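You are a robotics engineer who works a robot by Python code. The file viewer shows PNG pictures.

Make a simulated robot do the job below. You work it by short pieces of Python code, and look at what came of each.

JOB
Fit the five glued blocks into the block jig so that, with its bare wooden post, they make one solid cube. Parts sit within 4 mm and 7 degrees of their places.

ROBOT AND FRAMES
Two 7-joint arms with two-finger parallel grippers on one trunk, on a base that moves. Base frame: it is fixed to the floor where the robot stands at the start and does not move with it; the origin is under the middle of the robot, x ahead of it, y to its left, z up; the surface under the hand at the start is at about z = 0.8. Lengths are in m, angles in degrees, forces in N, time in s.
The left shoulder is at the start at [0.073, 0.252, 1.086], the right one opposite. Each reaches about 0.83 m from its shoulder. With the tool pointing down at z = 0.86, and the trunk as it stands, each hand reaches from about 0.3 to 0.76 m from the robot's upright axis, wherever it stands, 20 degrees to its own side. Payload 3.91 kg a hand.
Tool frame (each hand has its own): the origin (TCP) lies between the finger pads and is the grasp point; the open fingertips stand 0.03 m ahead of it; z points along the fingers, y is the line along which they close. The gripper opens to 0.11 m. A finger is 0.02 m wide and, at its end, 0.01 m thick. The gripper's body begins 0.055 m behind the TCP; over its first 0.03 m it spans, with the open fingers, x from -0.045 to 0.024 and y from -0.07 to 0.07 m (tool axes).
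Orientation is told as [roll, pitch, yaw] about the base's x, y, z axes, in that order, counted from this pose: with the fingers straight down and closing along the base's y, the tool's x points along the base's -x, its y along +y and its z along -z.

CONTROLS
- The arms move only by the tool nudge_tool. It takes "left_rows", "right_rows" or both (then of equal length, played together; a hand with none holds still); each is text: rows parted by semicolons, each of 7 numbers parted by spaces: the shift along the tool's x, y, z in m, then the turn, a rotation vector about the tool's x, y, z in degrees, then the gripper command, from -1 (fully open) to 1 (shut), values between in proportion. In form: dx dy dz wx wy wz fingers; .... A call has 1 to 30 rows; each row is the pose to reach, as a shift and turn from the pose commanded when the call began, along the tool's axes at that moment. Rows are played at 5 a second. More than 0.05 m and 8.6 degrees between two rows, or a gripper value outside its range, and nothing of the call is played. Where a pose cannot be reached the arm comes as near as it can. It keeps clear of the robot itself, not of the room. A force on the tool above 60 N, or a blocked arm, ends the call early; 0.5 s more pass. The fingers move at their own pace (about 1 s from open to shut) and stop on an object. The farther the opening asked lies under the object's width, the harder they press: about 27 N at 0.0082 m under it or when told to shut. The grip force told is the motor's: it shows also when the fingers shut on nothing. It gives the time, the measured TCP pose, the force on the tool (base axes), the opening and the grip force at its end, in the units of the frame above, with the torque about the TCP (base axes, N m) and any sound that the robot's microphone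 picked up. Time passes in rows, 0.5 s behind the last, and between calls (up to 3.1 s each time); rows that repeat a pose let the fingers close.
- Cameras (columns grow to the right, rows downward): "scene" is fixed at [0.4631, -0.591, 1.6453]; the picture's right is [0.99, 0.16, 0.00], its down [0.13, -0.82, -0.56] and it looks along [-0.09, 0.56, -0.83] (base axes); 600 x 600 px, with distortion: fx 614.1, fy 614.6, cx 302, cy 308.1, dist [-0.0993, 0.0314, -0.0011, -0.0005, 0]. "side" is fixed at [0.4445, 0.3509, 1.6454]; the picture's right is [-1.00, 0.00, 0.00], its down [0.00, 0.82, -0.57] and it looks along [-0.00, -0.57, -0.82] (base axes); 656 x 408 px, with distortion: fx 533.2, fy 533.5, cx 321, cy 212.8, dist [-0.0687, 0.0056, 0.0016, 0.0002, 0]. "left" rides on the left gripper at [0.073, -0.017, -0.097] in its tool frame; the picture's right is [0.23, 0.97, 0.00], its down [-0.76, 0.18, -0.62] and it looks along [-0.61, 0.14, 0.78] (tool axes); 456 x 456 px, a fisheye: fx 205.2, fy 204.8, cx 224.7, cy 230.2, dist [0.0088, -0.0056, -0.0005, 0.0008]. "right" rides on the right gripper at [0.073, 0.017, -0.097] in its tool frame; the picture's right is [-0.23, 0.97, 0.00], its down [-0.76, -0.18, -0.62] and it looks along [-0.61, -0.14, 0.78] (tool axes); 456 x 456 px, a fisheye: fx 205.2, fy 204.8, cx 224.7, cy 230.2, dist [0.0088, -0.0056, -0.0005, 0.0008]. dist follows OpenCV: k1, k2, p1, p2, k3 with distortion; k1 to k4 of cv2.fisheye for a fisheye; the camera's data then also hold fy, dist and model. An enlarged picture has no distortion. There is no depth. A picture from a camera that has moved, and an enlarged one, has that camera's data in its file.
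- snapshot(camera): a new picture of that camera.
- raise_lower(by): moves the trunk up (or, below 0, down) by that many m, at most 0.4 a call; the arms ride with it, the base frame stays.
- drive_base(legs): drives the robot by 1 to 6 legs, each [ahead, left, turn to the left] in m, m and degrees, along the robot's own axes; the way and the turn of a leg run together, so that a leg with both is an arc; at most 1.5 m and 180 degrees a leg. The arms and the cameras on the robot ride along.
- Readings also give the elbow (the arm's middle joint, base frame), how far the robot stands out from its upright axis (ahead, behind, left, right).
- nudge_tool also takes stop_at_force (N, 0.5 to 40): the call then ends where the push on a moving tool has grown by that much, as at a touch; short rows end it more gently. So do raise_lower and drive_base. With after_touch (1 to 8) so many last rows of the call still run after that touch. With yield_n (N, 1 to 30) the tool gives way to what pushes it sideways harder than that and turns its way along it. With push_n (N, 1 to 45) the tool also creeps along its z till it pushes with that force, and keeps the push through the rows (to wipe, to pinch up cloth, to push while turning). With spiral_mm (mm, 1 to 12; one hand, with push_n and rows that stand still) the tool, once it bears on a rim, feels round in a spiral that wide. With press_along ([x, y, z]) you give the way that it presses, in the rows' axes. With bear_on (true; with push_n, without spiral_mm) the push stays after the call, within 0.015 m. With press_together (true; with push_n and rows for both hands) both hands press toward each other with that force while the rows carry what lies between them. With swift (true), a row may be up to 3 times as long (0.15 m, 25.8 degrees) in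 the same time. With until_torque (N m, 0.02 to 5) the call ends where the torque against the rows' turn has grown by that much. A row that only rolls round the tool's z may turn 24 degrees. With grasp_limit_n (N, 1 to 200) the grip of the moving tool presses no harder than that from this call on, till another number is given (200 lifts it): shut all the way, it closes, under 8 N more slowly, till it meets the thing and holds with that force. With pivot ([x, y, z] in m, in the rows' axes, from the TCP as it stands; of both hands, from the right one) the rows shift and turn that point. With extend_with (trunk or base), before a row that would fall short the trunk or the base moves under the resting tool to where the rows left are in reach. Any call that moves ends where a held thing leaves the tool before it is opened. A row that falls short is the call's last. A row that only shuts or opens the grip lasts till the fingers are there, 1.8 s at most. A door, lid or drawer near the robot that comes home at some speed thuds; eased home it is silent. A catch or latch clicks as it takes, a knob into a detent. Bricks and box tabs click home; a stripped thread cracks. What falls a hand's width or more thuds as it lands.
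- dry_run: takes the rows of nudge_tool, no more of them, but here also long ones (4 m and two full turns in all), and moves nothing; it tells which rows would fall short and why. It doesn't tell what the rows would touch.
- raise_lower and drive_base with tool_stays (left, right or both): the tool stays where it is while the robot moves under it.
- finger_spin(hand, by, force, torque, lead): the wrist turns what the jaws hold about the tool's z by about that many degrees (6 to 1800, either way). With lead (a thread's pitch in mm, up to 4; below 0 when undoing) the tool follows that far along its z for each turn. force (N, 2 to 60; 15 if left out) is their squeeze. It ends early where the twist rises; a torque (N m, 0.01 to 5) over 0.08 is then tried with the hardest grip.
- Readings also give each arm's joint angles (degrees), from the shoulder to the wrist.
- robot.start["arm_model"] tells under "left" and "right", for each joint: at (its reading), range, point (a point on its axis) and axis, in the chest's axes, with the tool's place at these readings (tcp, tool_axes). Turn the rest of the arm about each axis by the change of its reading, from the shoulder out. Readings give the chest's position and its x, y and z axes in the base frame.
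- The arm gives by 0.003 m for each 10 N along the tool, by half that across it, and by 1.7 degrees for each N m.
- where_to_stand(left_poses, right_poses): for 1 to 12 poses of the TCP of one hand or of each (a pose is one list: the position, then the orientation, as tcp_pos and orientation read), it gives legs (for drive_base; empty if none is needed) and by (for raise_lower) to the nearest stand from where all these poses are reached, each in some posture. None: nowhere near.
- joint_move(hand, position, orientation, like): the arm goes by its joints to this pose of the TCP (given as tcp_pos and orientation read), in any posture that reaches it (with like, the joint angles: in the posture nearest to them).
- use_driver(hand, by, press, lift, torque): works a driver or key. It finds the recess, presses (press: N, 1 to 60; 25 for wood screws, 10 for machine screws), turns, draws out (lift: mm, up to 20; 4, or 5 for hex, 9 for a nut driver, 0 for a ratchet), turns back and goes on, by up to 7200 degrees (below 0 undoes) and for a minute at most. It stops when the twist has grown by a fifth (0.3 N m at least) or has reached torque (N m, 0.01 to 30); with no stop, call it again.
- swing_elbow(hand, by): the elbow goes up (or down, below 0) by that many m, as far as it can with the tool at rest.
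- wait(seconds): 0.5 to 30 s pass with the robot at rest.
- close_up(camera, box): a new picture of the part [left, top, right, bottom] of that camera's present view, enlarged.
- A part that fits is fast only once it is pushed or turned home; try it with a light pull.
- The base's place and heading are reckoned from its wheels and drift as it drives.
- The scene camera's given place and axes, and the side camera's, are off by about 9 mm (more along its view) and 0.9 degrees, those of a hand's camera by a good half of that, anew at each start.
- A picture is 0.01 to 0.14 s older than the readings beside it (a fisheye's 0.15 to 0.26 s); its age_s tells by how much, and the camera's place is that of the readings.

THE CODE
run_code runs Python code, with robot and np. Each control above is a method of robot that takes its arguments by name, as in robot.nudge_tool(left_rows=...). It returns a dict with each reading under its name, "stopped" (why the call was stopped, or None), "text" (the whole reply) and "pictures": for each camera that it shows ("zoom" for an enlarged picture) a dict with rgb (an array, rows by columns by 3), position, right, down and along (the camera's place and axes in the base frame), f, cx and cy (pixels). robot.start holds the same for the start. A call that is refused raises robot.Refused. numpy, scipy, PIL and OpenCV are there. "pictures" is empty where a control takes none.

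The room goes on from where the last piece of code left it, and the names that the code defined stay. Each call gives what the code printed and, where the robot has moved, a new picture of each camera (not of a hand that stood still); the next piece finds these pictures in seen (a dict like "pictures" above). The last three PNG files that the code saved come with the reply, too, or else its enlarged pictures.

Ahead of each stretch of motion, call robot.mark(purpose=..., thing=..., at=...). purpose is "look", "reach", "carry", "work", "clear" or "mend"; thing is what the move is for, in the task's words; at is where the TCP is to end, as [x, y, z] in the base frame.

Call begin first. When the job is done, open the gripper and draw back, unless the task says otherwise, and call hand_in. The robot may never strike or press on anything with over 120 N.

Request:
begin()

```text
The code runs in /workdir/runs/start0.
time: 0.0
left_tcp_pos: [0.474, 0.075, 1.0763]
left_orientation: [0.0, 0.0, 0.0]
left_force: [0.4, 0.2, 0.6]
left_ft_torque: [0.01, -0.01, -0.02]
left_grip_width: 0.11
left_grip_force: 0.0
left_joint angles: [132.9, 22.1, -74.3, 95.8, -76.0, 108.6, -102.4]
left_elbow: [0.3815, 0.351, 1.1622]
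right_tcp_pos: [0.3476, -0.2571, 1.1237]
right_orientation: [0.0, -0.1, 0.0]
right_force: [0.4, 0.3, 0.8]
right_ft_torque: [-0.02, -0.03, -0.01]
right_grip_width: 0.1098
right_grip_force: 0.0
right_joint angles: [21.6, 133.5, 39.2, 123.5, 138.8, -84.2, 50.1]
right_elbow: [0.1349, -0.4774, 1.3202]
trunk travel left (down, up): [-0.35, 0.164]
robot x, y, heading: [0.0002, -0.0004, -0.0]
stands out: [0.519, 0.306, 0.42, 0.558]
chest position: [0.056, -0.0008, 1.0964]
chest axes: [[0.8595, 0.0, -0.5112], [0.0, 1.0, 0.0], [0.5112, 0.0, 0.8595]]
at 0 s; pictures: scene, right, left, side
```

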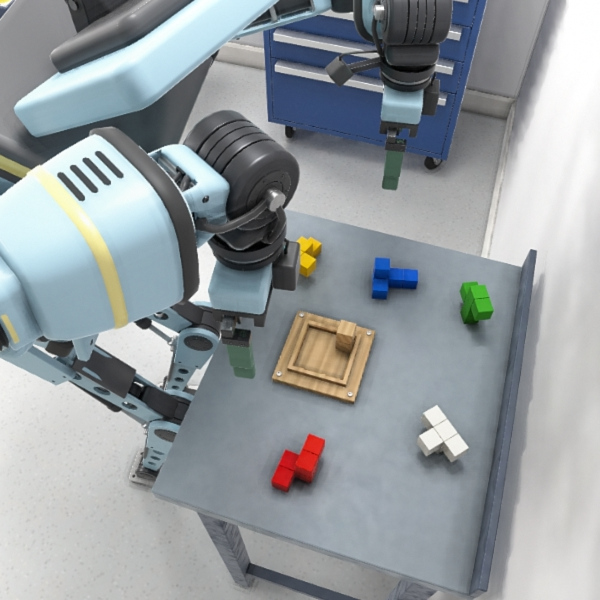

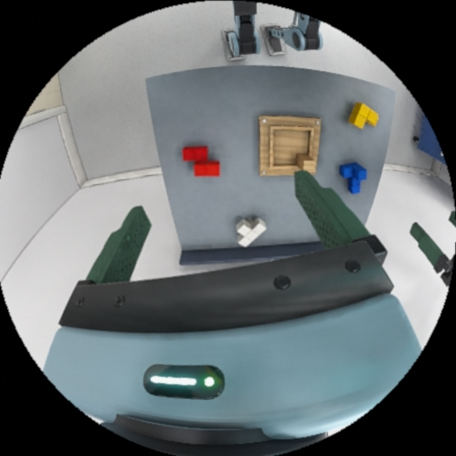

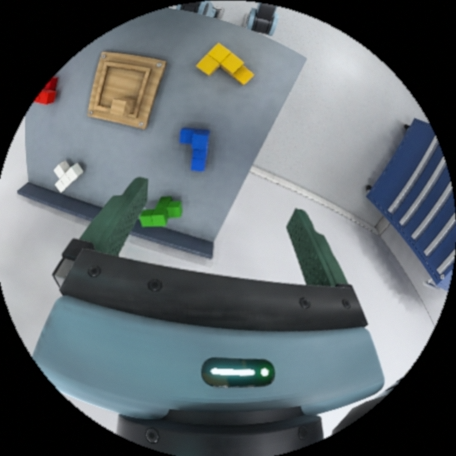

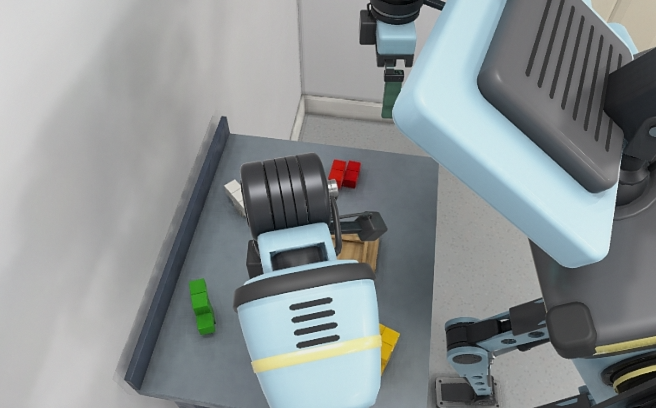

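```python
import pickle, cv2
from PIL import Image
print(robot.start.keys())
print(robot.start['arm_model'])
for k,v in robot.start['pictures'].items():
    print(k, {a:(b if a!='rgb' else b.shape) for a,b in v.items()})
Z={}
def cu(name,cam,box,save=True):
    r=robot.close_up(camera=cam,box=box)
    p=r['pictures']['zoom']
    Z[name]=p
    if save: Image.fromarray(p['rgb']).save(name+'.png')
    print(name,{a:(b if a!='rgb' else b.shape) for a,b in p.items()})
    return p
cu('s_jig','scene',[265,300,385,420])
cu('s_red','scene',[250,415,350,515])
cu('s_white','scene',[395,385,495,485])
```

```text
dict_keys(['stopped', 'text', 'time', 'left_tcp_pos', 'left_orientation', 'left_force', 'left_ft_torque', 'left_grip_width', 'left_grip_force', 'left_joint angles', 'left_elbow', 'right_tcp_pos', 'right_orientation', 'right_force', 'right_ft_torque', 'right_grip_width', 'right_grip_force', 'right_joint angles', 'right_elbow', 'trunk travel left (down, up)', 'robot x, y, heading', 'stands out', 'chest position', 'chest axes', 'pictures', 'arm_model'])
{'left': {'at': [132.91, 22.07, -74.31, 95.8, -76.04, 108.59, -102.39], 'range': [[-66.0, 170.0], [-23.0, 147.0], [-147.0, 147.0], [2.0, 144.0], [-164.0, 164.0], [-115.0, 115.0], [-172.0, 172.0]], 'point': [[0.02, 0.182, 0.0], [0.02, 0.252, 0.0], [0.0878, 0.2895, 0.063], [0.2483, 0.3503, 0.2233], [0.27, 0.2678, 0.2807], [0.2724, 0.0744, 0.3597], [0.3005, 0.0744, 0.3124]], 'axis': [[0.0, -1.0, 0.0], [-0.6809, 0.0, 0.7324], [-0.6787, -0.3757, -0.631], [0.7299, -0.2506, -0.6359], [-0.0117, 0.9256, -0.3782], [0.8393, 0.2147, 0.4995], [-0.5114, 0.0002, 0.8593]], 'slides': [False, False, False, False, False, False, False], 'tcp': [0.3696, 0.0744, 0.1964], 'tool_axes': [[-0.8593, -0.0002, -0.5114], [0.0, 1.0, -0.0003], [0.5114, -0.0002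, -0.8593]]}, 'right': {'at': [21.65, 133.53, 39.22, 123.5, 138.8, -84.23, 50.08], 'range': [[-66.0, 170.0], [-23.0, 147.0], [-147.0, 147.0], [2.0, 144.0], [-164.0, 164.0], [-115.0, 115.0], [-172.0, 172.0]], 'point': [[0.02, -0.182, 0.0], [0.02, -0.252, 0.0], [-0.0054, -0.3244, 0.0639], [-0.048, -0.4802, 0.2344], [0.0137, -0.4161, 0.2858], [0.139, -0.2567, 0.336], [0.1672, -0.2567, 0.2888]], 'axis': [[0.0, -1.0, 0.0], [-0.9295, 0.0, -0.3689], [-0.254, -0.725, 0.6402], [-0.7949, 0.5336, 0.2889], [0.5997, 0.7633, 0.2403], [0.6588, -0.6415, 0.393], [0.5122, -0.0002, -0.8589]], 'slides': [False, False, False, False, False, False, False], 'tcp': [0.2363, -0.2567, 0.1728], 'tool_axes': [[-0.8589, -0.0003, -0.5122], [-0.0002, 1.0, -0.0003], [0.5122, -0.0002, -0.8589]]}}
scene {'position': array([ 0.4631, -0.591 ,  1.6453]), 'right': array([0.9879, 0.1553, 0.    ]), 'down': array([ 0.1282, -0.8154, -0.5646]), 'along': array([-0.0877,  0.5577, -0.8254]), 'f': 614.1, 'cx': 302.0, 'cy': 308.1, 'fy': 614.6, 'dist': array([-0.0993,  0.0314, -0.0011, -0.0005,  0.    ]), 'model': 'radial', 'age_s': 0.097, 'rgb': (600, 600, 3)}
right {'position': array([ 0.2749, -0.2401,  1.2214]), 'right': array([0.2273, 0.9738, 0.0014]), 'down': array([ 0.7598, -0.1781,  0.6253]), 'along': array([ 0.6092, -0.1411, -0.7804]), 'f': 205.2, 'cx': 224.7, 'cy': 230.2, 'fy': 204.8, 'dist': array([ 0.0088, -0.0056, -0.0005,  0.0008]), 'model': 'fisheye', 'age_s': 0.175, 'rgb': (456, 456, 3)}
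left {'position': array([0.4004, 0.058 , 1.1741]), 'right': array([-2.271e-01,  9.739e-01, -2.000e-04]), 'down': array([0.7617, 0.1778, 0.623 ]), 'along': array([ 0.6068,  0.1413, -0.7822]), 'f': 205.2, 'cx': 224.7, 'cy': 230.2, 'fy': 204.8, 'dist': array([ 0.0088, -0.0056, -0.0005,  0.0008]), 'model': 'fisheye', 'age_s': 0.186, 'rgb': (456, 456, 3)}
side {'position': array([0.4445, 0.3509, 1.6454]), 'right': array([-1.e+00,  8.e-04,  0.e+00]), 'down': array([ 7.000e-04,  8.196e-01, -5.729e-01]), 'along': array([-5.000e-04, -5.729e-01, -8.196e-01]), 'f': 533.2, 'cx': 321.0, 'cy': 212.8, 'fy': 533.5, 'dist': array([-0.0687,  0.0056,  0.0016,  0.0002,  0.    ]), 'model': 'radial', 'age_s': 0.076, 'rgb': (408, 656, 3)}
s_jig {'position': array([ 0.4631, -0.591 ,  1.6453]), 'right': array([0.9879, 0.1553, 0.    ]), 'down': array([ 0.1282, -0.8154, -0.5646]), 'along': array([-0.0877,  0.5577, -0.8254]), 'f': 3054.4, 'cx': 184.6, 'cy': 40.4, 'age_s': 0.097, 'rgb': (600, 600, 3)}
s_red {'position': array([ 0.4631, -0.591 ,  1.6453]), 'right': array([0.9879, 0.1553, 0.    ]), 'down': array([ 0.1282, -0.8154, -0.5646]), 'along': array([-0.0877,  0.5577, -0.8254]), 'f': 3601.8, 'cx': 311.5, 'cy': -628.7, 'age_s': 0.097, 'rgb': (600, 600, 3)}
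s_white {'position': array([ 0.4631, -0.591 ,  1.6453]), 'right': array([0.9879, 0.1553, 0.    ]), 'down': array([ 0.1282, -0.8154, -0.5646]), 'along': array([-0.0877,  0.5577, -0.8254]), 'f': 3566.0, 'cx': -542.4, 'cy': -447.6, 'age_s': 0.097, 'rgb': (600, 600, 3)}
at 0 s; pictures: s_jig.png, s_red.png, s_white.png
```

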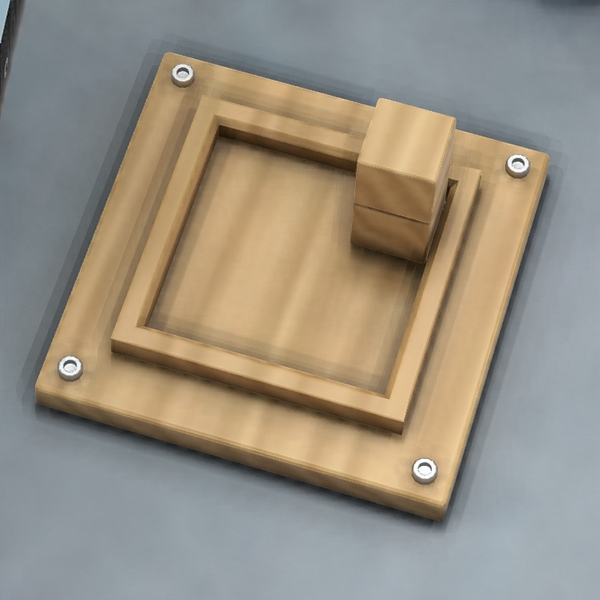

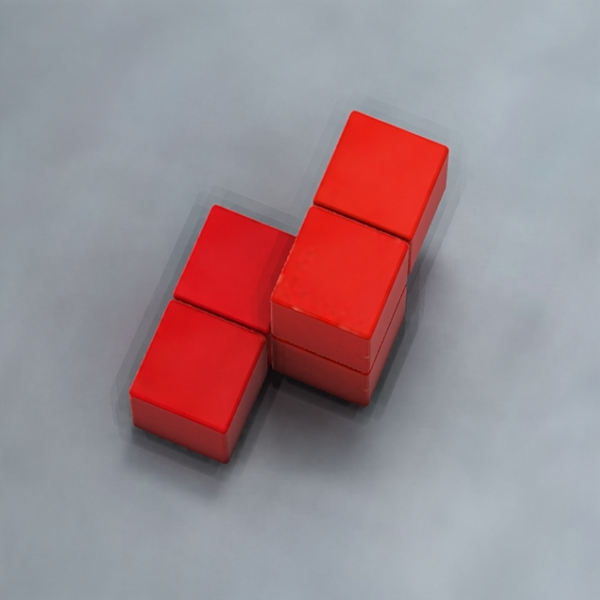

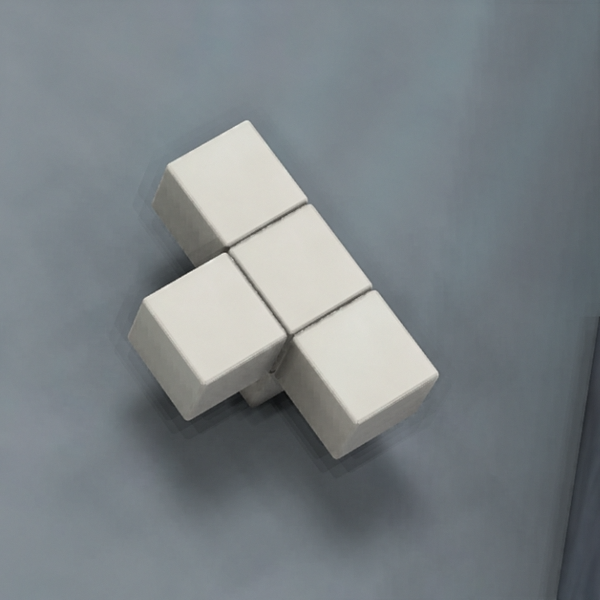

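```python
cu('s_yellow','scene',[260,205,360,305])
cu('s_blue','scene',[345,228,445,328])
cu('s_green','scene',[427,252,527,352])
```

```text
s_yellow {'position': array([ 0.4631, -0.591 ,  1.6453]), 'right': array([0.9879, 0.1553, 0.    ]), 'down': array([ 0.1282, -0.8154, -0.5646]), 'along': array([-0.0877,  0.5577, -0.8254]), 'f': 3675.7, 'cx': 251.7, 'cy': 618.3, 'age_s': 0.097, 'rgb': (600, 600, 3)}
s_blue {'position': array([ 0.4631, -0.591 ,  1.6453]), 'right': array([0.9879, 0.1553, 0.    ]), 'down': array([ 0.1282, -0.8154, -0.5646]), 'along': array([-0.0877,  0.5577, -0.8254]), 'f': 3647.6, 'cx': -255.6, 'cy': 479.6, 'age_s': 0.097, 'rgb': (600, 600, 3)}
s_green {'position': array([ 0.4631, -0.591 ,  1.6453]), 'right': array([0.9879, 0.1553, 0.    ]), 'down': array([ 0.1282, -0.8154, -0.5646]), 'along': array([-0.0877,  0.5577, -0.8254]), 'f': 3586.8, 'cx': -733.2, 'cy': 335.4, 'age_s': 0.097, 'rgb': (600, 600, 3)}
at 0 s; pictures: s_yellow.png, s_blue.png, s_green.png
```

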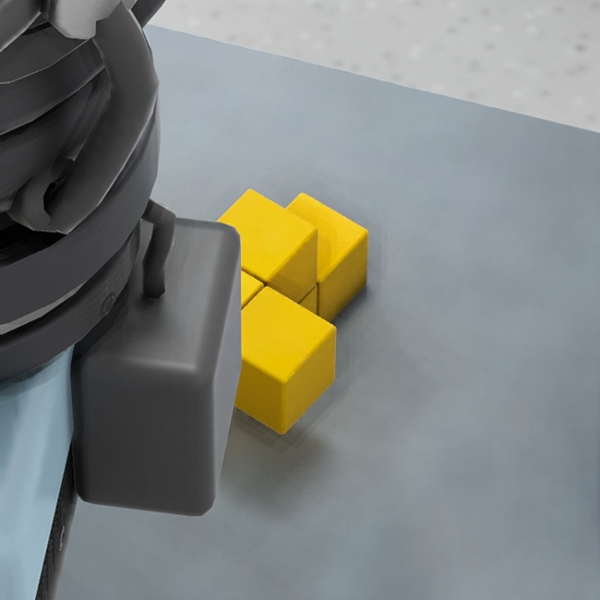

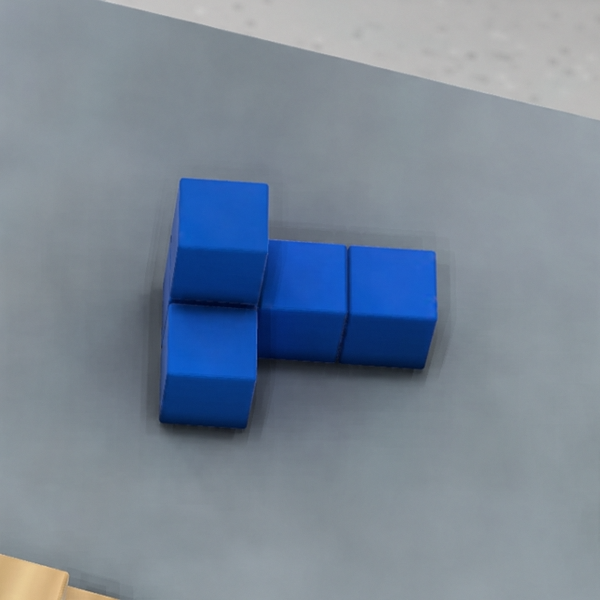

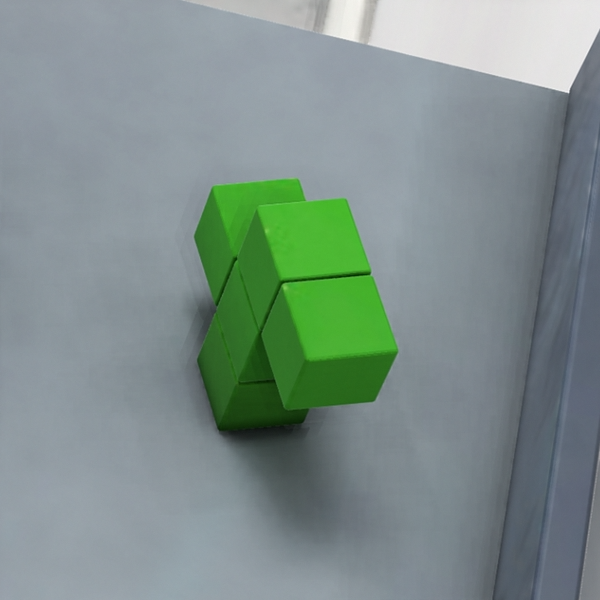

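```python
cu('d_green','side',[155,260,255,360])
cu('d_red','side',[300,130,400,230])
cu('d_yellow','side',[340,300,440,400])
```

```text
d_green {'position': array([0.4445, 0.3509, 1.6454]), 'right': array([-1.e+00,  8.e-04,  0.e+00]), 'down': array([ 7.000e-04,  8.196e-01, -5.729e-01]), 'along': array([-5.000e-04, -5.729e-01, -8.196e-01]), 'f': 2164.6, 'cx': 802.9, 'cy': -191.9, 'age_s': 0.076, 'rgb': (412, 656, 3)}
d_red {'position': array([0.4445, 0.3509, 1.6454]), 'right': array([-1.e+00,  8.e-04,  0.e+00]), 'down': array([ 7.000e-04,  8.196e-01, -5.729e-01]), 'along': array([-5.000e-04, -5.729e-01, -8.196e-01]), 'f': 2189.1, 'cx': 208.4, 'cy': 341.0, 'age_s': 0.076, 'rgb': (412, 656, 3)}
d_yellow {'position': array([0.4445, 0.3509, 1.6454]), 'right': array([-1.e+00,  8.e-04,  0.e+00]), 'down': array([ 7.000e-04,  8.196e-01, -5.729e-01]), 'along': array([-5.000e-04, -5.729e-01, -8.196e-01]), 'f': 2157.2, 'cx': 46.1, 'cy': -353.2, 'age_s': 0.076, 'rgb': (412, 656, 3)}
at 0 s; pictures: d_green.png, d_red.png, d_yellow.png
```

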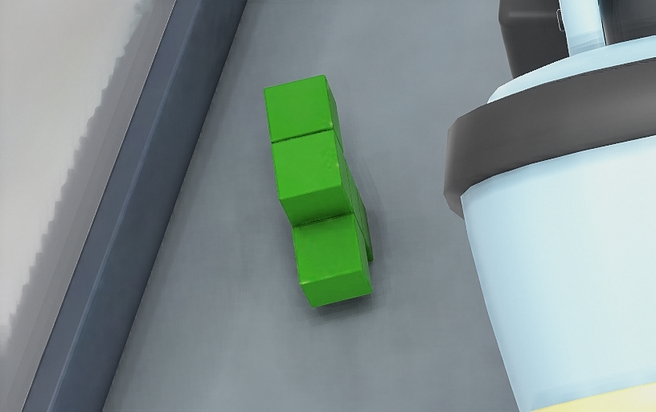

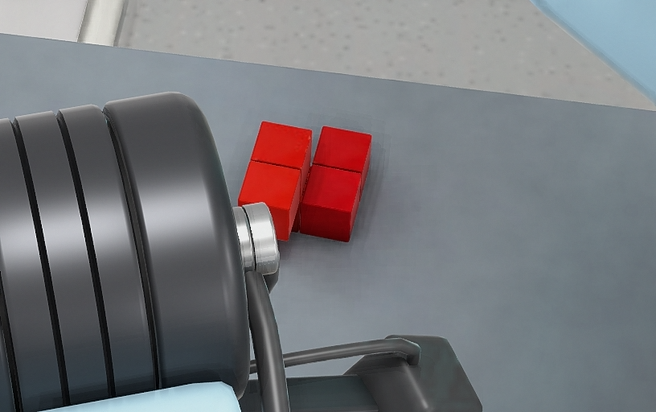

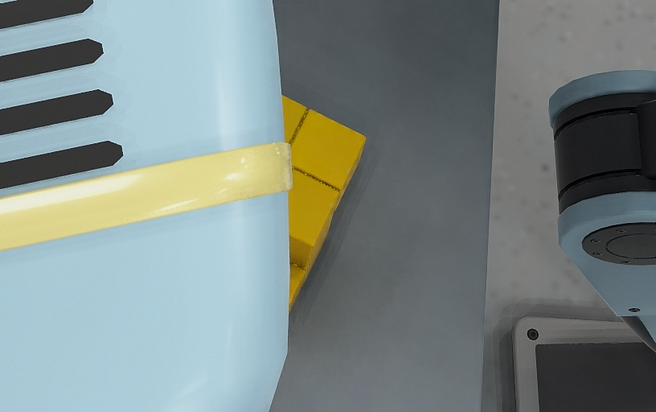

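```python
cu('l_yellow','left',[185,25,265,105])
cu('l_blue','left',[155,110,235,190])
cu('l_green','left',[120,172,200,252])
```

```text
l_yellow {'position': array([0.4004, 0.058 , 1.1741]), 'right': array([-2.271e-01,  9.739e-01, -2.000e-04]), 'down': array([0.7617, 0.1778, 0.623 ]), 'along': array([ 0.6068,  0.1413, -0.7822]), 'f': 512.4, 'cx': 226.6, 'cy': 813.6, 'age_s': 0.186, 'rgb': (456, 456, 3)}
l_blue {'position': array([0.4004, 0.058 , 1.1741]), 'right': array([-2.271e-01,  9.739e-01, -2.000e-04]), 'down': array([0.7617, 0.1778, 0.623 ]), 'along': array([ 0.6068,  0.1413, -0.7822]), 'f': 919.8, 'cx': 386.5, 'cy': 638.6, 'age_s': 0.186, 'rgb': (456, 456, 3)}
l_green {'position': array([0.4004, 0.058 , 1.1741]), 'right': array([-2.271e-01,  9.739e-01, -2.000e-04]), 'down': array([0.7617, 0.1778, 0.623 ]), 'along': array([ 0.6068,  0.1413, -0.7822]), 'f': 1002.7, 'cx': 577.3, 'cy': 330.0, 'age_s': 0.186, 'rgb': (456, 456, 3)}
at 0 s; pictures: l_yellow.png, l_blue.png, l_green.png
```

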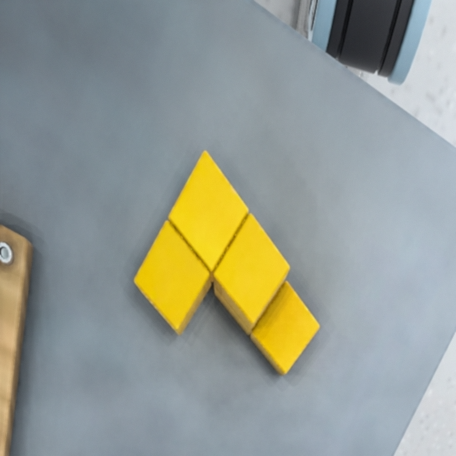

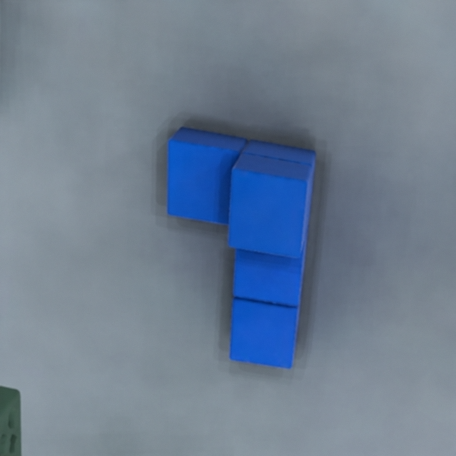

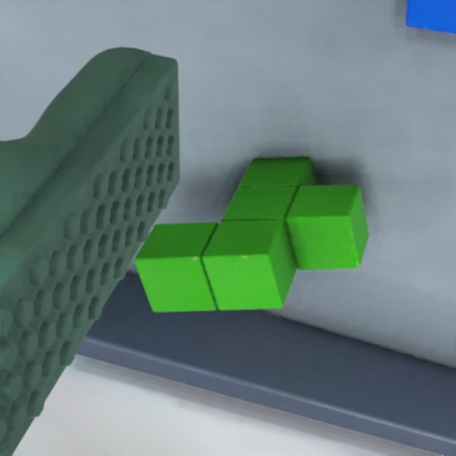

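```python
cu('r_white','right',[212,192,292,272])
cu('r_red','right',[162,120,242,200])
cu('r_yb','right',[310,90,420,200])
```

```text
r_white {'position': array([ 0.2749, -0.2401,  1.2214]), 'right': array([0.2273, 0.9738, 0.0014]), 'down': array([ 0.7598, -0.1781,  0.6253]), 'along': array([ 0.6092, -0.1411, -0.7804]), 'f': 1112.2, 'cx': 71.1, 'cy': 217.3, 'age_s': 0.175, 'rgb': (456, 456, 3)}
r_red {'position': array([ 0.2749, -0.2401,  1.2214]), 'right': array([0.2273, 0.9738, 0.0014]), 'down': array([ 0.7598, -0.1781,  0.6253]), 'along': array([ 0.6092, -0.1411, -0.7804]), 'f': 974.4, 'cx': 352.9, 'cy': 600.9, 'age_s': 0.175, 'rgb': (456, 456, 3)}
r_yb {'position': array([ 0.2749, -0.2401,  1.2214]), 'right': array([0.2273, 0.9738, 0.0014]), 'down': array([ 0.7598, -0.1781,  0.6253]), 'along': array([ 0.6092, -0.1411, -0.7804]), 'f': 229.5, 'cx': -36.4, 'cy': 492.0, 'age_s': 0.175, 'rgb': (456, 456, 3)}
at 0 s; pictures: r_white.png, r_red.png, r_yb.png
```

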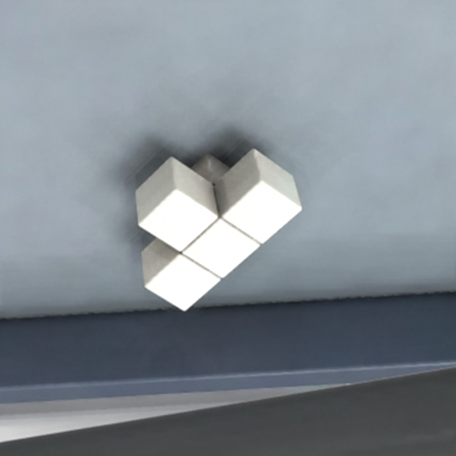

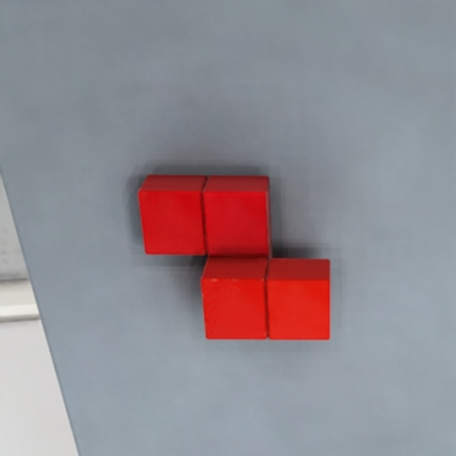

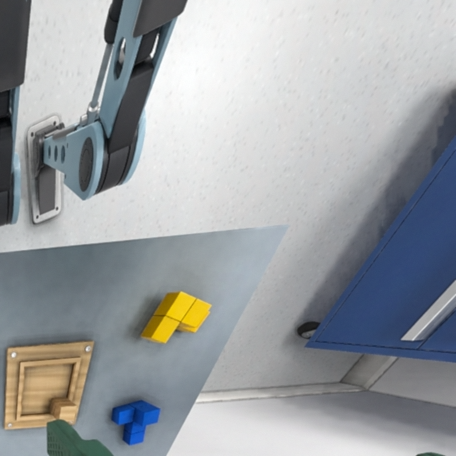

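```python
cu('l_jig','left',[78,40,178,140])
cu('r_jig','right',[248,103,332,187])
cu('d_jig','side',[310,205,410,305])
```

```text
l_jig {'position': array([0.4004, 0.058 , 1.1741]), 'right': array([-2.271e-01,  9.739e-01, -2.000e-04]), 'down': array([0.7617, 0.1778, 0.623 ]), 'along': array([ 0.6068,  0.1413, -0.7822]), 'f': 240.4, 'cx': 515.5, 'cy': 515.5, 'age_s': 0.186, 'rgb': (456, 456, 3)}
r_jig {'position': array([ 0.2749, -0.2401,  1.2214]), 'right': array([0.2273, 0.9738, 0.0014]), 'down': array([ 0.7598, -0.1781,  0.6253]), 'along': array([ 0.6092, -0.1411, -0.7804]), 'f': 776.5, 'cx': -79.3, 'cy': 622.9, 'age_s': 0.175, 'rgb': (456, 456, 3)}
d_jig {'position': array([0.4445, 0.3509, 1.6454]), 'right': array([-1.e+00,  8.e-04,  0.e+00]), 'down': array([ 7.000e-04,  8.196e-01, -5.729e-01]), 'along': array([-5.000e-04, -5.729e-01, -8.196e-01]), 'f': 2189.1, 'cx': 167.2, 'cy': 32.1, 'age_s': 0.076, 'rgb': (412, 656, 3)}
at 0 s; pictures: l_jig.png, r_jig.png, d_jig.png
```

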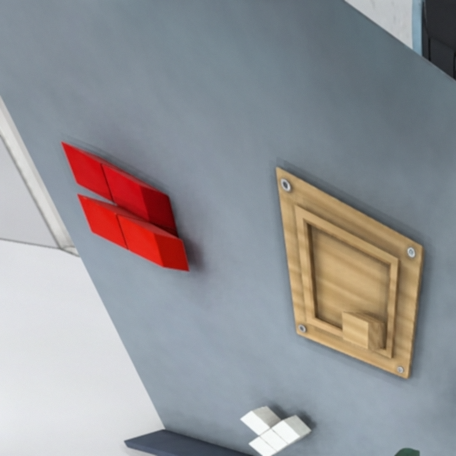

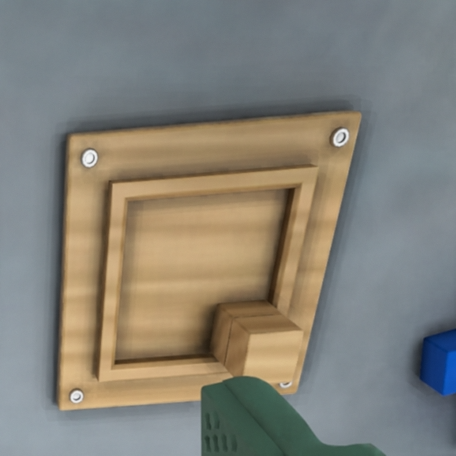

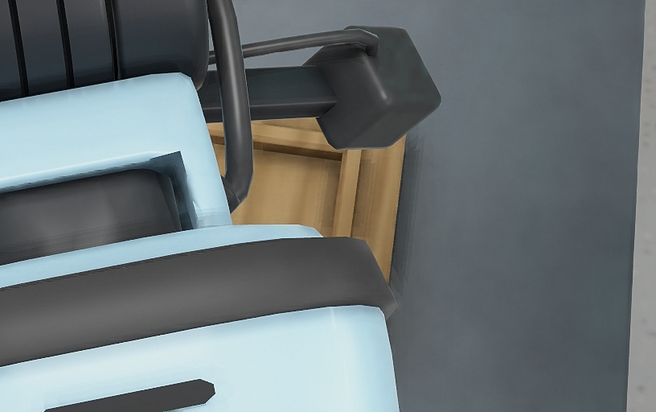

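```python
cu('l_white','left',[40,148,96,204])
cu('r_yellow','right',[338,88,392,142])
cu('r_blue','right',[326,150,382,206])
```

```text
l_white {'position': array([0.4004, 0.058 , 1.1741]), 'right': array([-2.271e-01,  9.739e-01, -2.000e-04]), 'down': array([0.7617, 0.1778, 0.623 ]), 'along': array([ 0.6068,  0.1413, -0.7822]), 'f': 711.6, 'cx': 972.9, 'cy': 497.5, 'age_s': 0.186, 'rgb': (456, 456, 3)}
r_yellow {'position': array([ 0.2749, -0.2401,  1.2214]), 'right': array([0.2273, 0.9738, 0.0014]), 'down': array([ 0.7598, -0.1781,  0.6253]), 'along': array([ 0.6092, -0.1411, -0.7804]), 'f': 633.0, 'cx': -419.0, 'cy': 763.7, 'age_s': 0.175, 'rgb': (456, 456, 3)}
r_blue {'position': array([ 0.2749, -0.2401,  1.2214]), 'right': array([0.2273, 0.9738, 0.0014]), 'down': array([ 0.7598, -0.1781,  0.6253]), 'along': array([ 0.6092, -0.1411, -0.7804]), 'f': 930.4, 'cx': -502.0, 'cy': 532.7, 'age_s': 0.175, 'rgb': (456, 456, 3)}
at 0 s; pictures: l_white.png, r_yellow.png, r_blue.png
```

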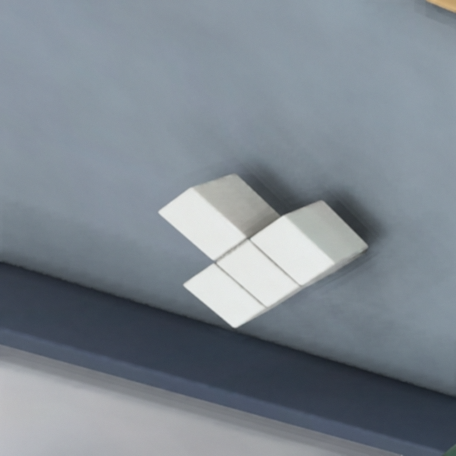

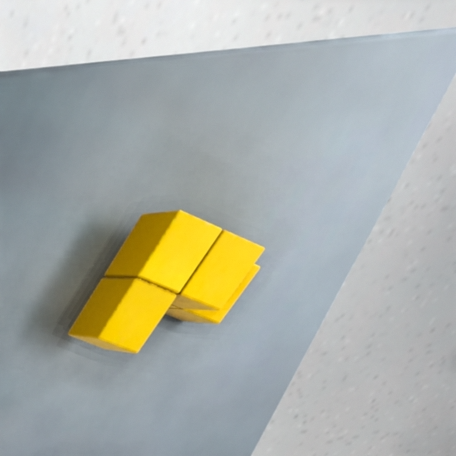

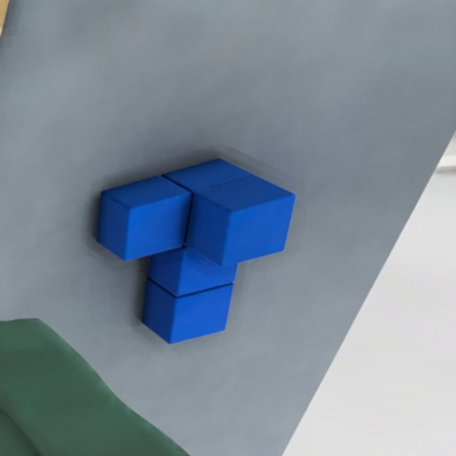

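```python
import itertools
from scipy.spatial.transform import Rotation as Rot
from scipy.optimize import least_squares
SH={'red':[(0,0,0),(0,1,0),(1,1,0),(1,1,1),(1,2,1)],
'blue':[(0,0,0),(1,0,0),(2,0,0),(0,-1,0),(0,0,1)],
'green':[(0,0,0),(0,0,1),(0,0,2),(0,1,1),(0,-1,2)],
'white':[(0,-1,1),(0,0,1),(0,1,1),(-1,0,1),(0,0,0)],
'yellow':[(0,0,1),(1,0,1),(0,1,1),(0,1,0),(0,2,0)]}
RS=[np.rint(r.as_matrix()).astype(int) for r in Rot.create_group('O')]
post={(2,2,0),(2,2,1)}
PL={}
for n,c in SH.items():
    c=np.array(c); d={}
    for R in RS:
        q=c@R.T
        for t in itertools.product(range(-3,6),repeat=3):
            w=q+t
            if w.min()>=0 and w.max()<=2:
                s=frozenset(map(tuple,w.tolist()))
                if not s&post: d.setdefault(s,[]).append((R,t))
    PL[n]=d
names=list(SH)
sols=[]
def rec(i,used,cur):
    if i==5: sols.append(list(cur)); return
    for s in PL[names[i]]:
        if not s&used: rec(i+1,used|s,cur+[s])
rec(0,frozenset(),[])
print(len(sols))
for so in sols:
    g=np.full((3,3,3),'P')
    for n,s in zip(names,so):
        for c in s: g[c]=n[0].upper()
    print('---')
    for y in (2,1,0): print('   '.join(''.join(g[x,y,z] for x in range(3)) for z in range(3)))
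    for n,s in zip(names,so):
        print(n,[(R[:,2].tolist(),np.round(Rot.from_matrix(R).as_rotvec(degrees=True)).tolist(),t) for R,t in PL[n][s]])
```

```text
1
---
RRP   GWP   WWW
GRB   GRR   GWY
BBB   YYB   GYY
red [([0, 1, 0], [-69.0, 69.0, 69.0], (2, 1, 1)), ([0, 0, 1], [-0.0, -0.0, -90.0], (0, 2, 0))]
blue [([0, 0, 1], [0.0, 0.0, 180.0], (2, 0, 0))]
green [([0, 0, 1], [0.0, 0.0, 0.0], (0, 1, 0))]
white [([0, 1, 0], [-69.0, -69.0, -69.0], (1, 1, 2)), ([0, 0, 1], [0.0, 0.0, 90.0], (1, 2, 1))]
yellow [([0, 0, 1], [0.0, 0.0, 90.0], (2, 0, 1))]
at 0 s; pictures: none, as the robot has not moved
```

```python
OBS={
('s_red','red'):[(-.5,-.5,1,130,394),(.5,-.5,1,225,430),(.5,.5,1,267,335),(-.5,.5,1,173,299),(-.5,1.5,1,215,204),(.5,.5,2,271,302),(1.5,.5,2,371,339),(1.5,1.5,2,410,241),(.5,1.5,2,313,204),(.5,2.5,2,353,110),(1.5,2.5,2,450,147),(1.5,.5,0,367,407),(.5,-.5,0,227,464),(-.5,-.5,0,134,427)],
('r_red','red'):[(-.5,-.5,1,138,189),(.5,-.5,1,145,254),(-.5,1.5,1,268,191),(.5,.5,2,201,278),(1.5,.5,2,205,339),(1.5,2.5,2,330,340),(.5,2.5,2,330,280),(-.5,-.5,0,148,175),(-.5,1.5,0,269,176)],
('d_red','red'):[(1.5,.5,2,262,121),(.5,-.5,1,323,125),(-.5,-.5,1,372,134),(-.5,1.5,0,349,242)],
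('s_blue','blue'):[(-.5,.5,2,180,178),(.5,.5,2,269,183),(.5,-.5,2,268,250),(-.5,-.5,2,177,246),(-.5,-1.5,1,165,373),(.5,-1.5,1,255,379),(-.5,-1.5,0,159,423),(.5,-1.5,0,247,429),(2.5,.5,1,436,251),(2.5,-.5,1,438,318),(2.5,-.5,0,425,369)],
('l_blue','blue'):[(-.5,-.5,2,232,168),(-.5,.5,2,308,179),(.5,.5,2,301,258),(.5,-.5,2,227,247),(-.5,-1.5,1,168,139),(.5,-1.5,1,167,215),(2.5,-.5,1,229,359),(2.5,.5,1,291,368),(-.5,.5,0,316,151),(-.5,-1.5,0,182,127)],
('r_blue','blue'):[(-.5,.5,2,296,195),(-.5,-.5,2,229,212),(.5,-.5,2,222,267),(.5,.5,2,284,250),(-.5,-1.5,1,129,209),(.5,-1.5,1,125,261),(-.5,-1.5,0,101,191),(2.5,-.5,1,169,344),(2.5,.5,1,225,330),(-.5,.5,0,219,158)],
('s_green','green'):[(-.5,-1.5,3,305,360),(.5,-1.5,3,399,351),(.5,-.5,3,372,274),(-.5,-.5,3,281,282),(-.5,.5,3,257,205),(.5,.5,3,346,198),(-.5,1.5,2,212,185),(.5,1.5,2,299,178),(-.5,-1.5,2,284,410),(.5,-1.5,2,376,401),(-.5,-.5,0,219,431)],
('d_green','green'):[(.5,-1.5,3,264,88),(-.5,-1.5,3,325,74),(.5,.5,3,279,199),(-.5,.5,3,342,185),(.5,1.5,2,300,283),(-.5,1.5,2,362,269),(.5,1.5,1,311,307),(-.5,1.5,1,372,293)],
('l_green','green'):[(-.5,-1.5,3,135,258),(.5,-1.5,3,152,312),(.5,.5,3,283,308),(-.5,.5,3,268,254),(-.5,1.5,2,350,215),(.5,1.5,2,359,267),(-.5,1.5,1,360,185),(-.5,.5,0,310,156),(-.5,-.5,0,253,158)],
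('s_white','white'):[(.5,1.5,2,247,119),(-.5,1.5,2,167,164),(.5,.5,2,309,202),(.5,-.5,2,373,287),(.5,-1.5,2,439,374),(-.5,-1.5,2,357,423),(-1.5,.5,2,143,298),(-1.5,-.5,2,204,385),(-1.5,-.5,1,187,421),(-.5,-1.5,1,336,460),(-1.5,.5,1,127,336)],
('r_white','white'):[(-.5,1.5,2,261,180),(.5,1.5,2,302,208),(.5,-1.5,2,185,311),(-.5,-1.5,2,144,285),(-1.5,-.5,2,138,223),(-1.5,.5,2,176,189),(-1.5,.5,1,172,156),(-.5,1.5,1,254,148)],
('l_white','white'):[(-1.5,-.5,2,158,212),(-1.5,.5,2,192,187),(-.5,1.5,2,284,215),(.5,1.5,2,336,263),(.5,-1.5,2,235,328),(-.5,-1.5,2,182,285),(-.5,1.5,1,323,200),(.5,1.5,1,369,247),(-1.5,.5,1,236,174)],
('s_yellow','yellow'):[(-.5,1.5,2,250,188),(.5,1.5,2,317,229),(.5,.5,2,266,284),(1.5,.5,2,336,326),(1.5,-.5,2,283,383),(1.5,-.5,1,283,435),(-.5,2.5,1,302,192),(.5,2.5,1,368,231),(.5,2.5,0,366,284)],
('l_yellow','yellow'):[(-.5,-.5,2,205,150),(1.5,-.5,2,134,281),(1.5,.5,2,177,334),(-.5,1.5,2,290,268),(.5,1.5,2,252,324),(-.5,2.5,1,320,326),(.5,2.5,1,284,375)],
('r_yellow','yellow'):[(-.5,-.5,2,180,209),(-.5,1.5,2,265,249),(1.5,.5,2,138,353),(1.5,-.5,1,68,334),(-.5,-.5,1,141,215),(.5,2.5,1,219,323),(-.5,2.5,1,260,267)],
('d_yellow','yellow'):[(-.5,-.5,2,366,137),(-.5,.5,2,340,191),(.5,-.5,2,309,109),(-.5,1.5,2,313,248)],
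}
JOBS={
's_jig':[('post',.5,1.5,379,98),('post',1.5,1.5,456,117),('post',1.5,.5,436,180),('post',.5,.5,357,162),('postb',1.5,.5,425,263),('postb',.5,.5,351,243),
 ('out',-1,1,203,97),('out',1,1,481,171),('out',1,-1,404,425),('out',-1,-1,111,340),('in',-1,1,219,124),('in',1,-1,390,398),('in',-1,-1,137,325),
 ('scr',-1,1,182,72),('scr',1,1,517,164),('scr',1,-1,425,469),('scr',-1,-1,70,367),('pl',-1,1,166,51),('pl',1,1,550,154),('pl',1,-1,444,507),('pl',-1,-1,34,388),('plb',1,-1,442,523),('plb',-1,-1,36,405)],
'r_jig':[('post',.5,.5,249,334),('post',.5,1.5,303,330),('out',-1,-1,111,183),('out',-1,1,318,167),('out',1,-1,98,381),('in',-1,-1,126,198),('in',-1,1,302,183),('in',1,-1,114,364),('scr',-1,-1,90,158),('scr',-1,1,341,137),('scr',1,-1,76,397),('pl',-1,1,362,113),('pl',1,-1,59,411)],
'l_jig':[('scr',-1,-1,286,185),('scr',-1,1,411,252),('scr',1,-1,301,329),('scr',1,1,400,370)],
'd_jig':[('in',-1,-1,346,149)],
}
def Rz(a):
    c,s=np.cos(np.radians(a)),np.sin(np.radians(a)); return np.array([[c,-s,0],[s,c,0],[0,0,1.]])
def camR(p): return np.array([p['right'],p['down'],p['along']]).T
def proj(p,X,corr=np.zeros(6)):
    R=camR(p); U,_,Vt=np.linalg.svd(R); R=U@Vt
    pos=p['position']+R@corr[:3]; R=R@Rot.from_rotvec(corr[3:]).as_matrix()
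    q=(np.atleast_2d(X)-pos)@R
    if 'model' in p:
        x=q[:,0]/q[:,2]; y=q[:,1]/q[:,2]; d=p['dist']
        if p['model']=='fisheye':
            r=np.hypot(q[:,0],q[:,1]); th=np.arctan2(r,q[:,2]); td=th*(1+d[0]*th**2+d[1]*th**4+d[2]*th**6+d[3]*th**8)
            return np.c_[p['f']*td*q[:,0]/r+p['cx'],p['fy']*td*q[:,1]/r+p['cy']]
        r2=x*x+y*y; k=1+d[0]*r2+d[1]*r2**2+d[4]*r2**3
        return np.c_[p['f']*(x*k+2*d[2]*x*y+d[3]*(r2+2*x*x))+p['cx'],p['fy']*(y*k+d[2]*(r2+2*y*y)+2*d[3]*x*y)+p['cy']]
    return np.c_[p['f']*q[:,0]/q[:,2]+p['cx'],p['f']*q[:,1]/q[:,2]+p['cy']]
def backp(p,u,v,z):
    d=camR(p)@np.array([(u-p['cx'])/p['f'],(v-p['cy'])/p['f'],1]); return p['position']+d*(z-p['position'][2])/d[2]
P0={'s':np.array([.03]),'zt':np.array([.8]),'jigd':np.array([.047,.057,.01,.078,.01,.068,.003])}
for c in 'sdlr': P0['c'+c]=np.zeros(6)
for n,yaw in zip(['red','blue','green','white','yellow'],[-10,5,15,45,-30]):
    o=OBS[('s_'+n,n)][0]; X=backp(Z['s_'+n],o[3],o[4],.8+o[2]*.03)-Rz(yaw)@np.array(o[:3])*.03
    P0[n]=np.array([X[0],X[1],yaw])
X=backp(Z['s_jig'],300,260,.81); P0['jig']=np.array([X[0],X[1],-5.])
def pack(P): return np.concatenate([P[k] for k in P])
def unpack(x,P):
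    o={};i=0
    for k in P: o[k]=x[i:i+len(P[k])]; i+=len(P[k])
    return o
def jigpt(P,kind,a,b):
    s=P['s'][0]; ai,ao,hr,pl,hp,sc,hs=P['jigd']
    q={'post':(a*s,b*s,2*s),'postb':(a*s,b*s,0),'out':(a*ao,b*ao,hr),'in':(a*ai,b*ai,hr),'scr':(a*sc,b*sc,hs),'pl':(a*pl,b*pl,0),'plb':(a*pl,b*pl,-hp)}[kind]
    return Rz(P['jig'][2])@np.array(q)+[P['jig'][0],P['jig'][1],P['zt'][0]+hp]
def res(x,verbose=False):
    P=unpack(x,P0); r=[]
    for (im,n),o in OBS.items():
        o=np.array(o,float); X=o[:,:3]*P['s'][0]@Rz(P[n][2]).T+[P[n][0],P[n][1],P['zt'][0]]
        e=proj(Z[im],X,P['c'+im[0]])-o[:,3:]; r.append(e.ravel()/1.2)
        if verbose: print(im,np.round(np.abs(e).max(),1),np.round(e.mean(0),1))
    for im,o in JOBS.items():
        X=np.array([jigpt(P,*a[:3]) for a in o]); e=proj(Z[im],X,P['c'+im[0]])-np.array([a[3:] for a in o]); r.append(e.ravel()/1.2)
        if verbose: print(im,np.round(np.abs(e).max(),1),np.round(e.mean(0),1))
    for c,k in zip('sdlr',[1,1,.55,.55]):
        r.append(P['c'+c]/(k*np.array([.005,.005,.008,.009,.009,.009])))
    return np.concatenate(r)
so=least_squares(res,pack(P0),loss='soft_l1',x_scale='jac'); P=unpack(so.x,P0); res(so.x,True)
sd=unpack(np.sqrt(np.diag(np.linalg.inv(so.jac.T@so.jac))),P0)
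np.set_printoptions(precision=4,suppress=True,linewidth=160)
for k in P: print(k,P[k],sd[k])
```

```text
s_red 3.4 [ 0.3 -0.2]
r_red 2.2 [-0.2 -0. ]
d_red 1.1 [-0.1 -0.1]
s_blue 3.5 [-0.4  0.1]
l_blue 2.1 [-0.   0.2]
r_blue 3.1 [-0.3 -0.1]
s_green 1.6 [-0.  0.]
d_green 1.2 [ 0.  -0.1]
l_green 2.2 [0.  0.1]
s_white 2.6 [0.1 0. ]
r_white 1.8 [-0.1 -0.2]
l_white 1.6 [ 0.1 -0.1]
s_yellow 2.1 [0.3 0.1]
l_yellow 3.1 [-0.  -0.5]
r_yellow 1.4 [-0. -0.]
d_yellow 0.8 [0.1 0.1]
s_jig 4.8 [-0.3  0.1]
r_jig 3.9 [0.  0.5]
l_jig 0.8 [0.1 0.1]
d_jig 0.5 [0.  0.5]
s [0.0248] [0.0002]
zt [0.7961] [0.0048]
jigd [0.0397 0.0465 0.0077 0.065  0.0125 0.0565 0.0024] [0.0004 0.0004 0.0005 0.0005 0.0005 0.0005 0.0005]
cs [-0.0143  0.0026 -0.0025 -0.012   0.0009  0.0018] [0.0039 0.0032 0.0052 0.0017 0.0026 0.0034]
cd [ 0.0024  0.0026  0.0003 -0.0042 -0.0048 -0.0035] [0.0038 0.0031 0.0048 0.0022 0.0035 0.0038]
cl [-0.      0.0001 -0.0016  0.0054  0.0026  0.0033] [0.0022 0.0022 0.0034 0.0028 0.0028 0.0033]
cr [0.0011 0.0021 0.0045 0.0125 0.011  0.0053] [0.0023 0.0025 0.0033 0.0022 0.0032 0.0033]
red [  0.382   -0.3314 -13.7359] [0.0031 0.0027 0.3025]
blue [0.4852 0.0378 3.8113] [0.0029 0.0022 0.2829]
green [ 0.6391 -0.0132 15.0121] [0.0036 0.0023 0.2936]
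white [ 0.597 -0.241 38.447] [0.0036 0.0025 0.2844]
yellow [  0.3374   0.0367 -28.5174] [0.0027 0.0022 0.279 ]
jig [ 0.4123 -0.1242 -9.0029] [0.0028 0.002  0.2435]
at 0 s; pictures: none, as the robot has not moved
```

```python
cu('l_f1','left',[95,165,175,245])
cu('l_f2','left',[265,195,345,275])
cu('s_lf','scene',[345,105,445,205])
```

```text
l_f1 {'position': array([0.4004, 0.058 , 1.1741]), 'right': array([-0.2271,  0.9739, -0.0002]), 'down': array([0.7617, 0.1778, 0.623 ]), 'along': array([ 0.6068,  0.1413, -0.7822]), 'f': 888.2, 'cx': 675.5, 'cy': 360.6, 'age_s': 0.186, 'rgb': (456, 456, 3)}
l_f2 {'position': array([0.4004, 0.058 , 1.1741]), 'right': array([-0.2271,  0.9739, -0.0002]), 'down': array([0.7617, 0.1778, 0.623 ]), 'along': array([ 0.6068,  0.1413, -0.7822]), 'f': 958.8, 'cx': -190.7, 'cy': 201.2, 'age_s': 0.186, 'rgb': (456, 456, 3)}
s_lf {'position': array([ 0.4631, -0.591 ,  1.6453]), 'right': array([0.9879, 0.1553, 0.    ]), 'down': array([ 0.1282, -0.8154, -0.5646]), 'along': array([-0.0877,  0.5577, -0.8254]), 'f': 3589.8, 'cx': -251.0, 'cy': 1203.9, 'age_s': 0.097, 'rgb': (600, 600, 3)}
at 0 s; pictures: l_f1.png, l_f2.png, s_lf.png
```

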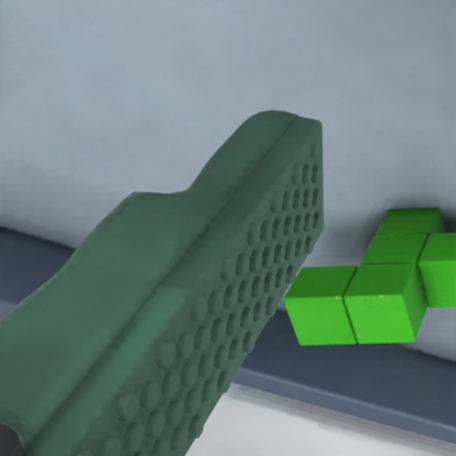

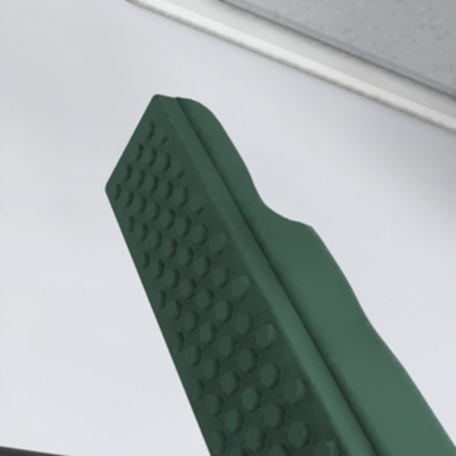

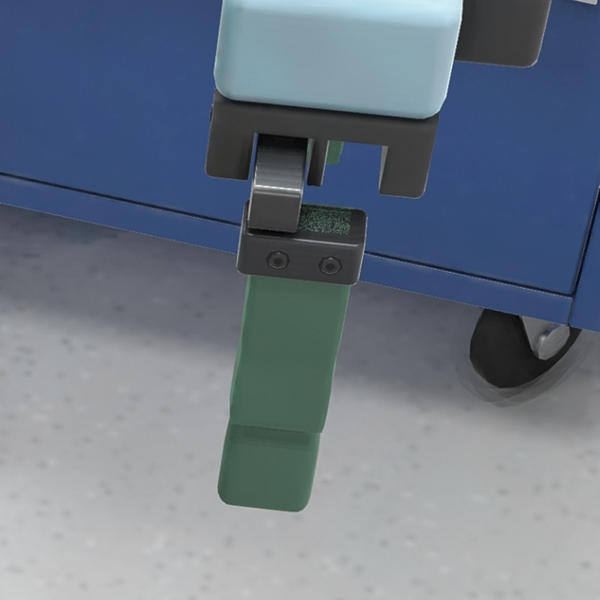

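```python
cu('r_f1','right',[90,195,170,275])
cu('r_f2','right',[275,160,355,240])
cu('s_rf','scene',[190,295,290,395])
```

```text
r_f1 {'position': array([ 0.2749, -0.2401,  1.2214]), 'right': array([0.2273, 0.9738, 0.0014]), 'down': array([ 0.7598, -0.1781,  0.6253]), 'along': array([ 0.6092, -0.1411, -0.7804]), 'f': 894.8, 'cx': 700.2, 'cy': 201.9, 'age_s': 0.175, 'rgb': (456, 456, 3)}
r_f2 {'position': array([ 0.2749, -0.2401,  1.2214]), 'right': array([0.2273, 0.9738, 0.0014]), 'down': array([ 0.7598, -0.1781,  0.6253]), 'along': array([ 0.6092, -0.1411, -0.7804]), 'f': 876.3, 'cx': -219.6, 'cy': 385.9, 'age_s': 0.175, 'rgb': (456, 456, 3)}
s_rf {'position': array([ 0.4631, -0.591 ,  1.6453]), 'right': array([0.9879, 0.1553, 0.    ]), 'down': array([ 0.1282, -0.8154, -0.5646]), 'along': array([-0.0877,  0.5577, -0.8254]), 'f': 3663.2, 'cx': 671.5, 'cy': 78.6, 'age_s': 0.097, 'rgb': (600, 600, 3)}
at 0 s; pictures: r_f1.png, r_f2.png, s_rf.png
```

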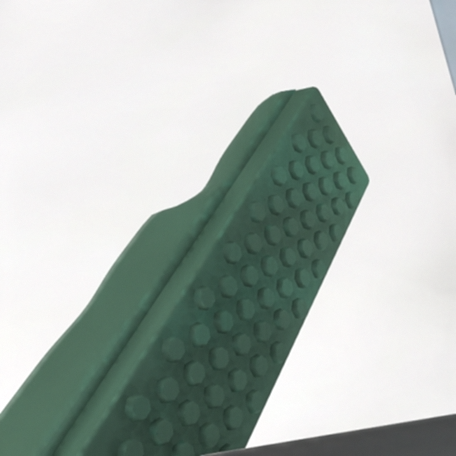

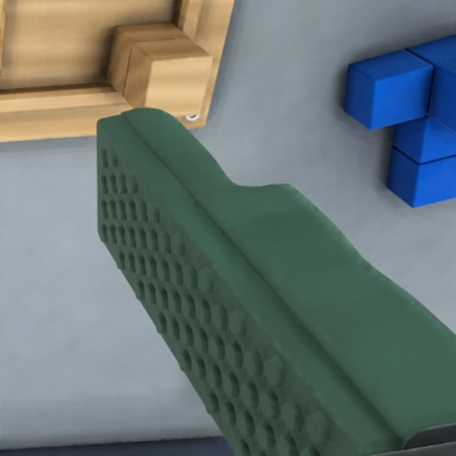

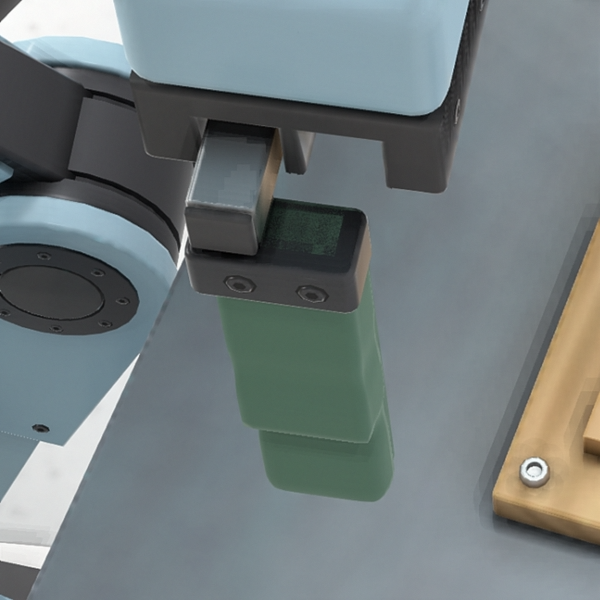

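```python
R0=np.diag([-1.,1,-1])
def ori2R(o): return Rot.from_euler('xyz',o,degrees=True).as_matrix()@R0
st=robot.start
def toolpose(r,h): return np.array(r[h+'_tcp_pos']),ori2R(r[h+'_orientation'])
print(repr(st['left_tcp_pos']),repr(st['left_orientation']), repr(Z['l_f1']['position'].tolist()), Z['l_f1']['right'].tolist())
for h in ('left','right'):
    t,R=toolpose(st,h); p=st['pictures'][h]
    print(h,R.T@(p['position']-t),'\n',R.T@camR(p))
FOBS={'l_f1':[(.01,-.055,322,120),(-.01,-.055,324,226)],'l_f2':[(.01,.055,155,94),(-.01,.055,105,190)],
'r_f1':[(.01,-.055,317,87),(-.01,-.055,369,181)],'r_f2':[(.01,.055,97,120),(-.01,.055,98,234)]}
for im,o in FOBS.items():
    h={'l':'left','r':'right'}[im[0]]; t,R=toolpose(st,h)
    X=np.array([t+R@np.array([a[0],a[1],.03]) for a in o])
    print(im,'obs',[a[2:] for a in o],'nom',proj(Z[im],X).round(1).tolist(),'cor',proj(Z[im],X,P['c'+im[0]]).round(1).tolist())
for im,h in (('s_lf','left'),('s_rf','right')):
    t,R=toolpose(st,h)
    X=np.array([t+R@np.array([a,b,.03]) for a,b in ((.01,.065),(-.01,.065),(.01,-.065),(-.01,-.065))])
    print(im,'nom',proj(Z[im],X).round(1).tolist(),'cor',proj(Z[im],X,P['cs']).round(1).tolist())
```

```text
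[0.474, 0.075, 1.0763] [0.0, 0.0, 0.0] [0.4004, 0.058, 1.1741] [-0.2271, 0.9739, -0.0002]
left [ 0.0736 -0.017  -0.0978] 
 [[ 0.2271 -0.7617 -0.6068]
 [ 0.9739  0.1778  0.1413]
 [ 0.0002 -0.623   0.7822]]
right [ 0.0725  0.017  -0.0978] 
 [[-0.2273 -0.7609 -0.6078]
 [ 0.9738 -0.1781 -0.1411]
 [-0.001  -0.624   0.7815]]
l_f1 obs [(322, 120), (324, 226)] nom [[332.6, 107.6], [333.5, 221.9]] cor [[334.0, 116.3], [334.7, 228.9]]
l_f2 obs [(155, 94), (105, 190)] nom [[168.4, 82.7], [114.2, 182.5]] cor [[161.4, 87.8], [108.6, 186.5]]
r_f1 obs [(317, 87), (369, 181)] nom [[361.6, 84.9], [412.7, 178.8]] cor [[332.7, 80.7], [387.1, 178.5]]
r_f2 obs [(97, 120), (98, 234)] nom [[118.2, 128.3], [117.4, 242.1]] cor [[109.0, 116.0], [108.9, 234.3]]
s_lf nom [[204.4, 178.1], [284.1, 186.3], [156.8, 547.2], [243.4, 556.9]] cor [[256.7, 123.0], [336.5, 131.1], [214.0, 492.5], [300.6, 502.0]]
s_rf nom [[341.9, -80.5], [446.4, -67.3], [183.1, 530.9], [299.5, 547.4]] cor [[415.3, -137.5], [519.7, -124.6], [267.9, 469.7], [384.0, 485.8]]
at 0 s; pictures: none, as the robot has not moved
```

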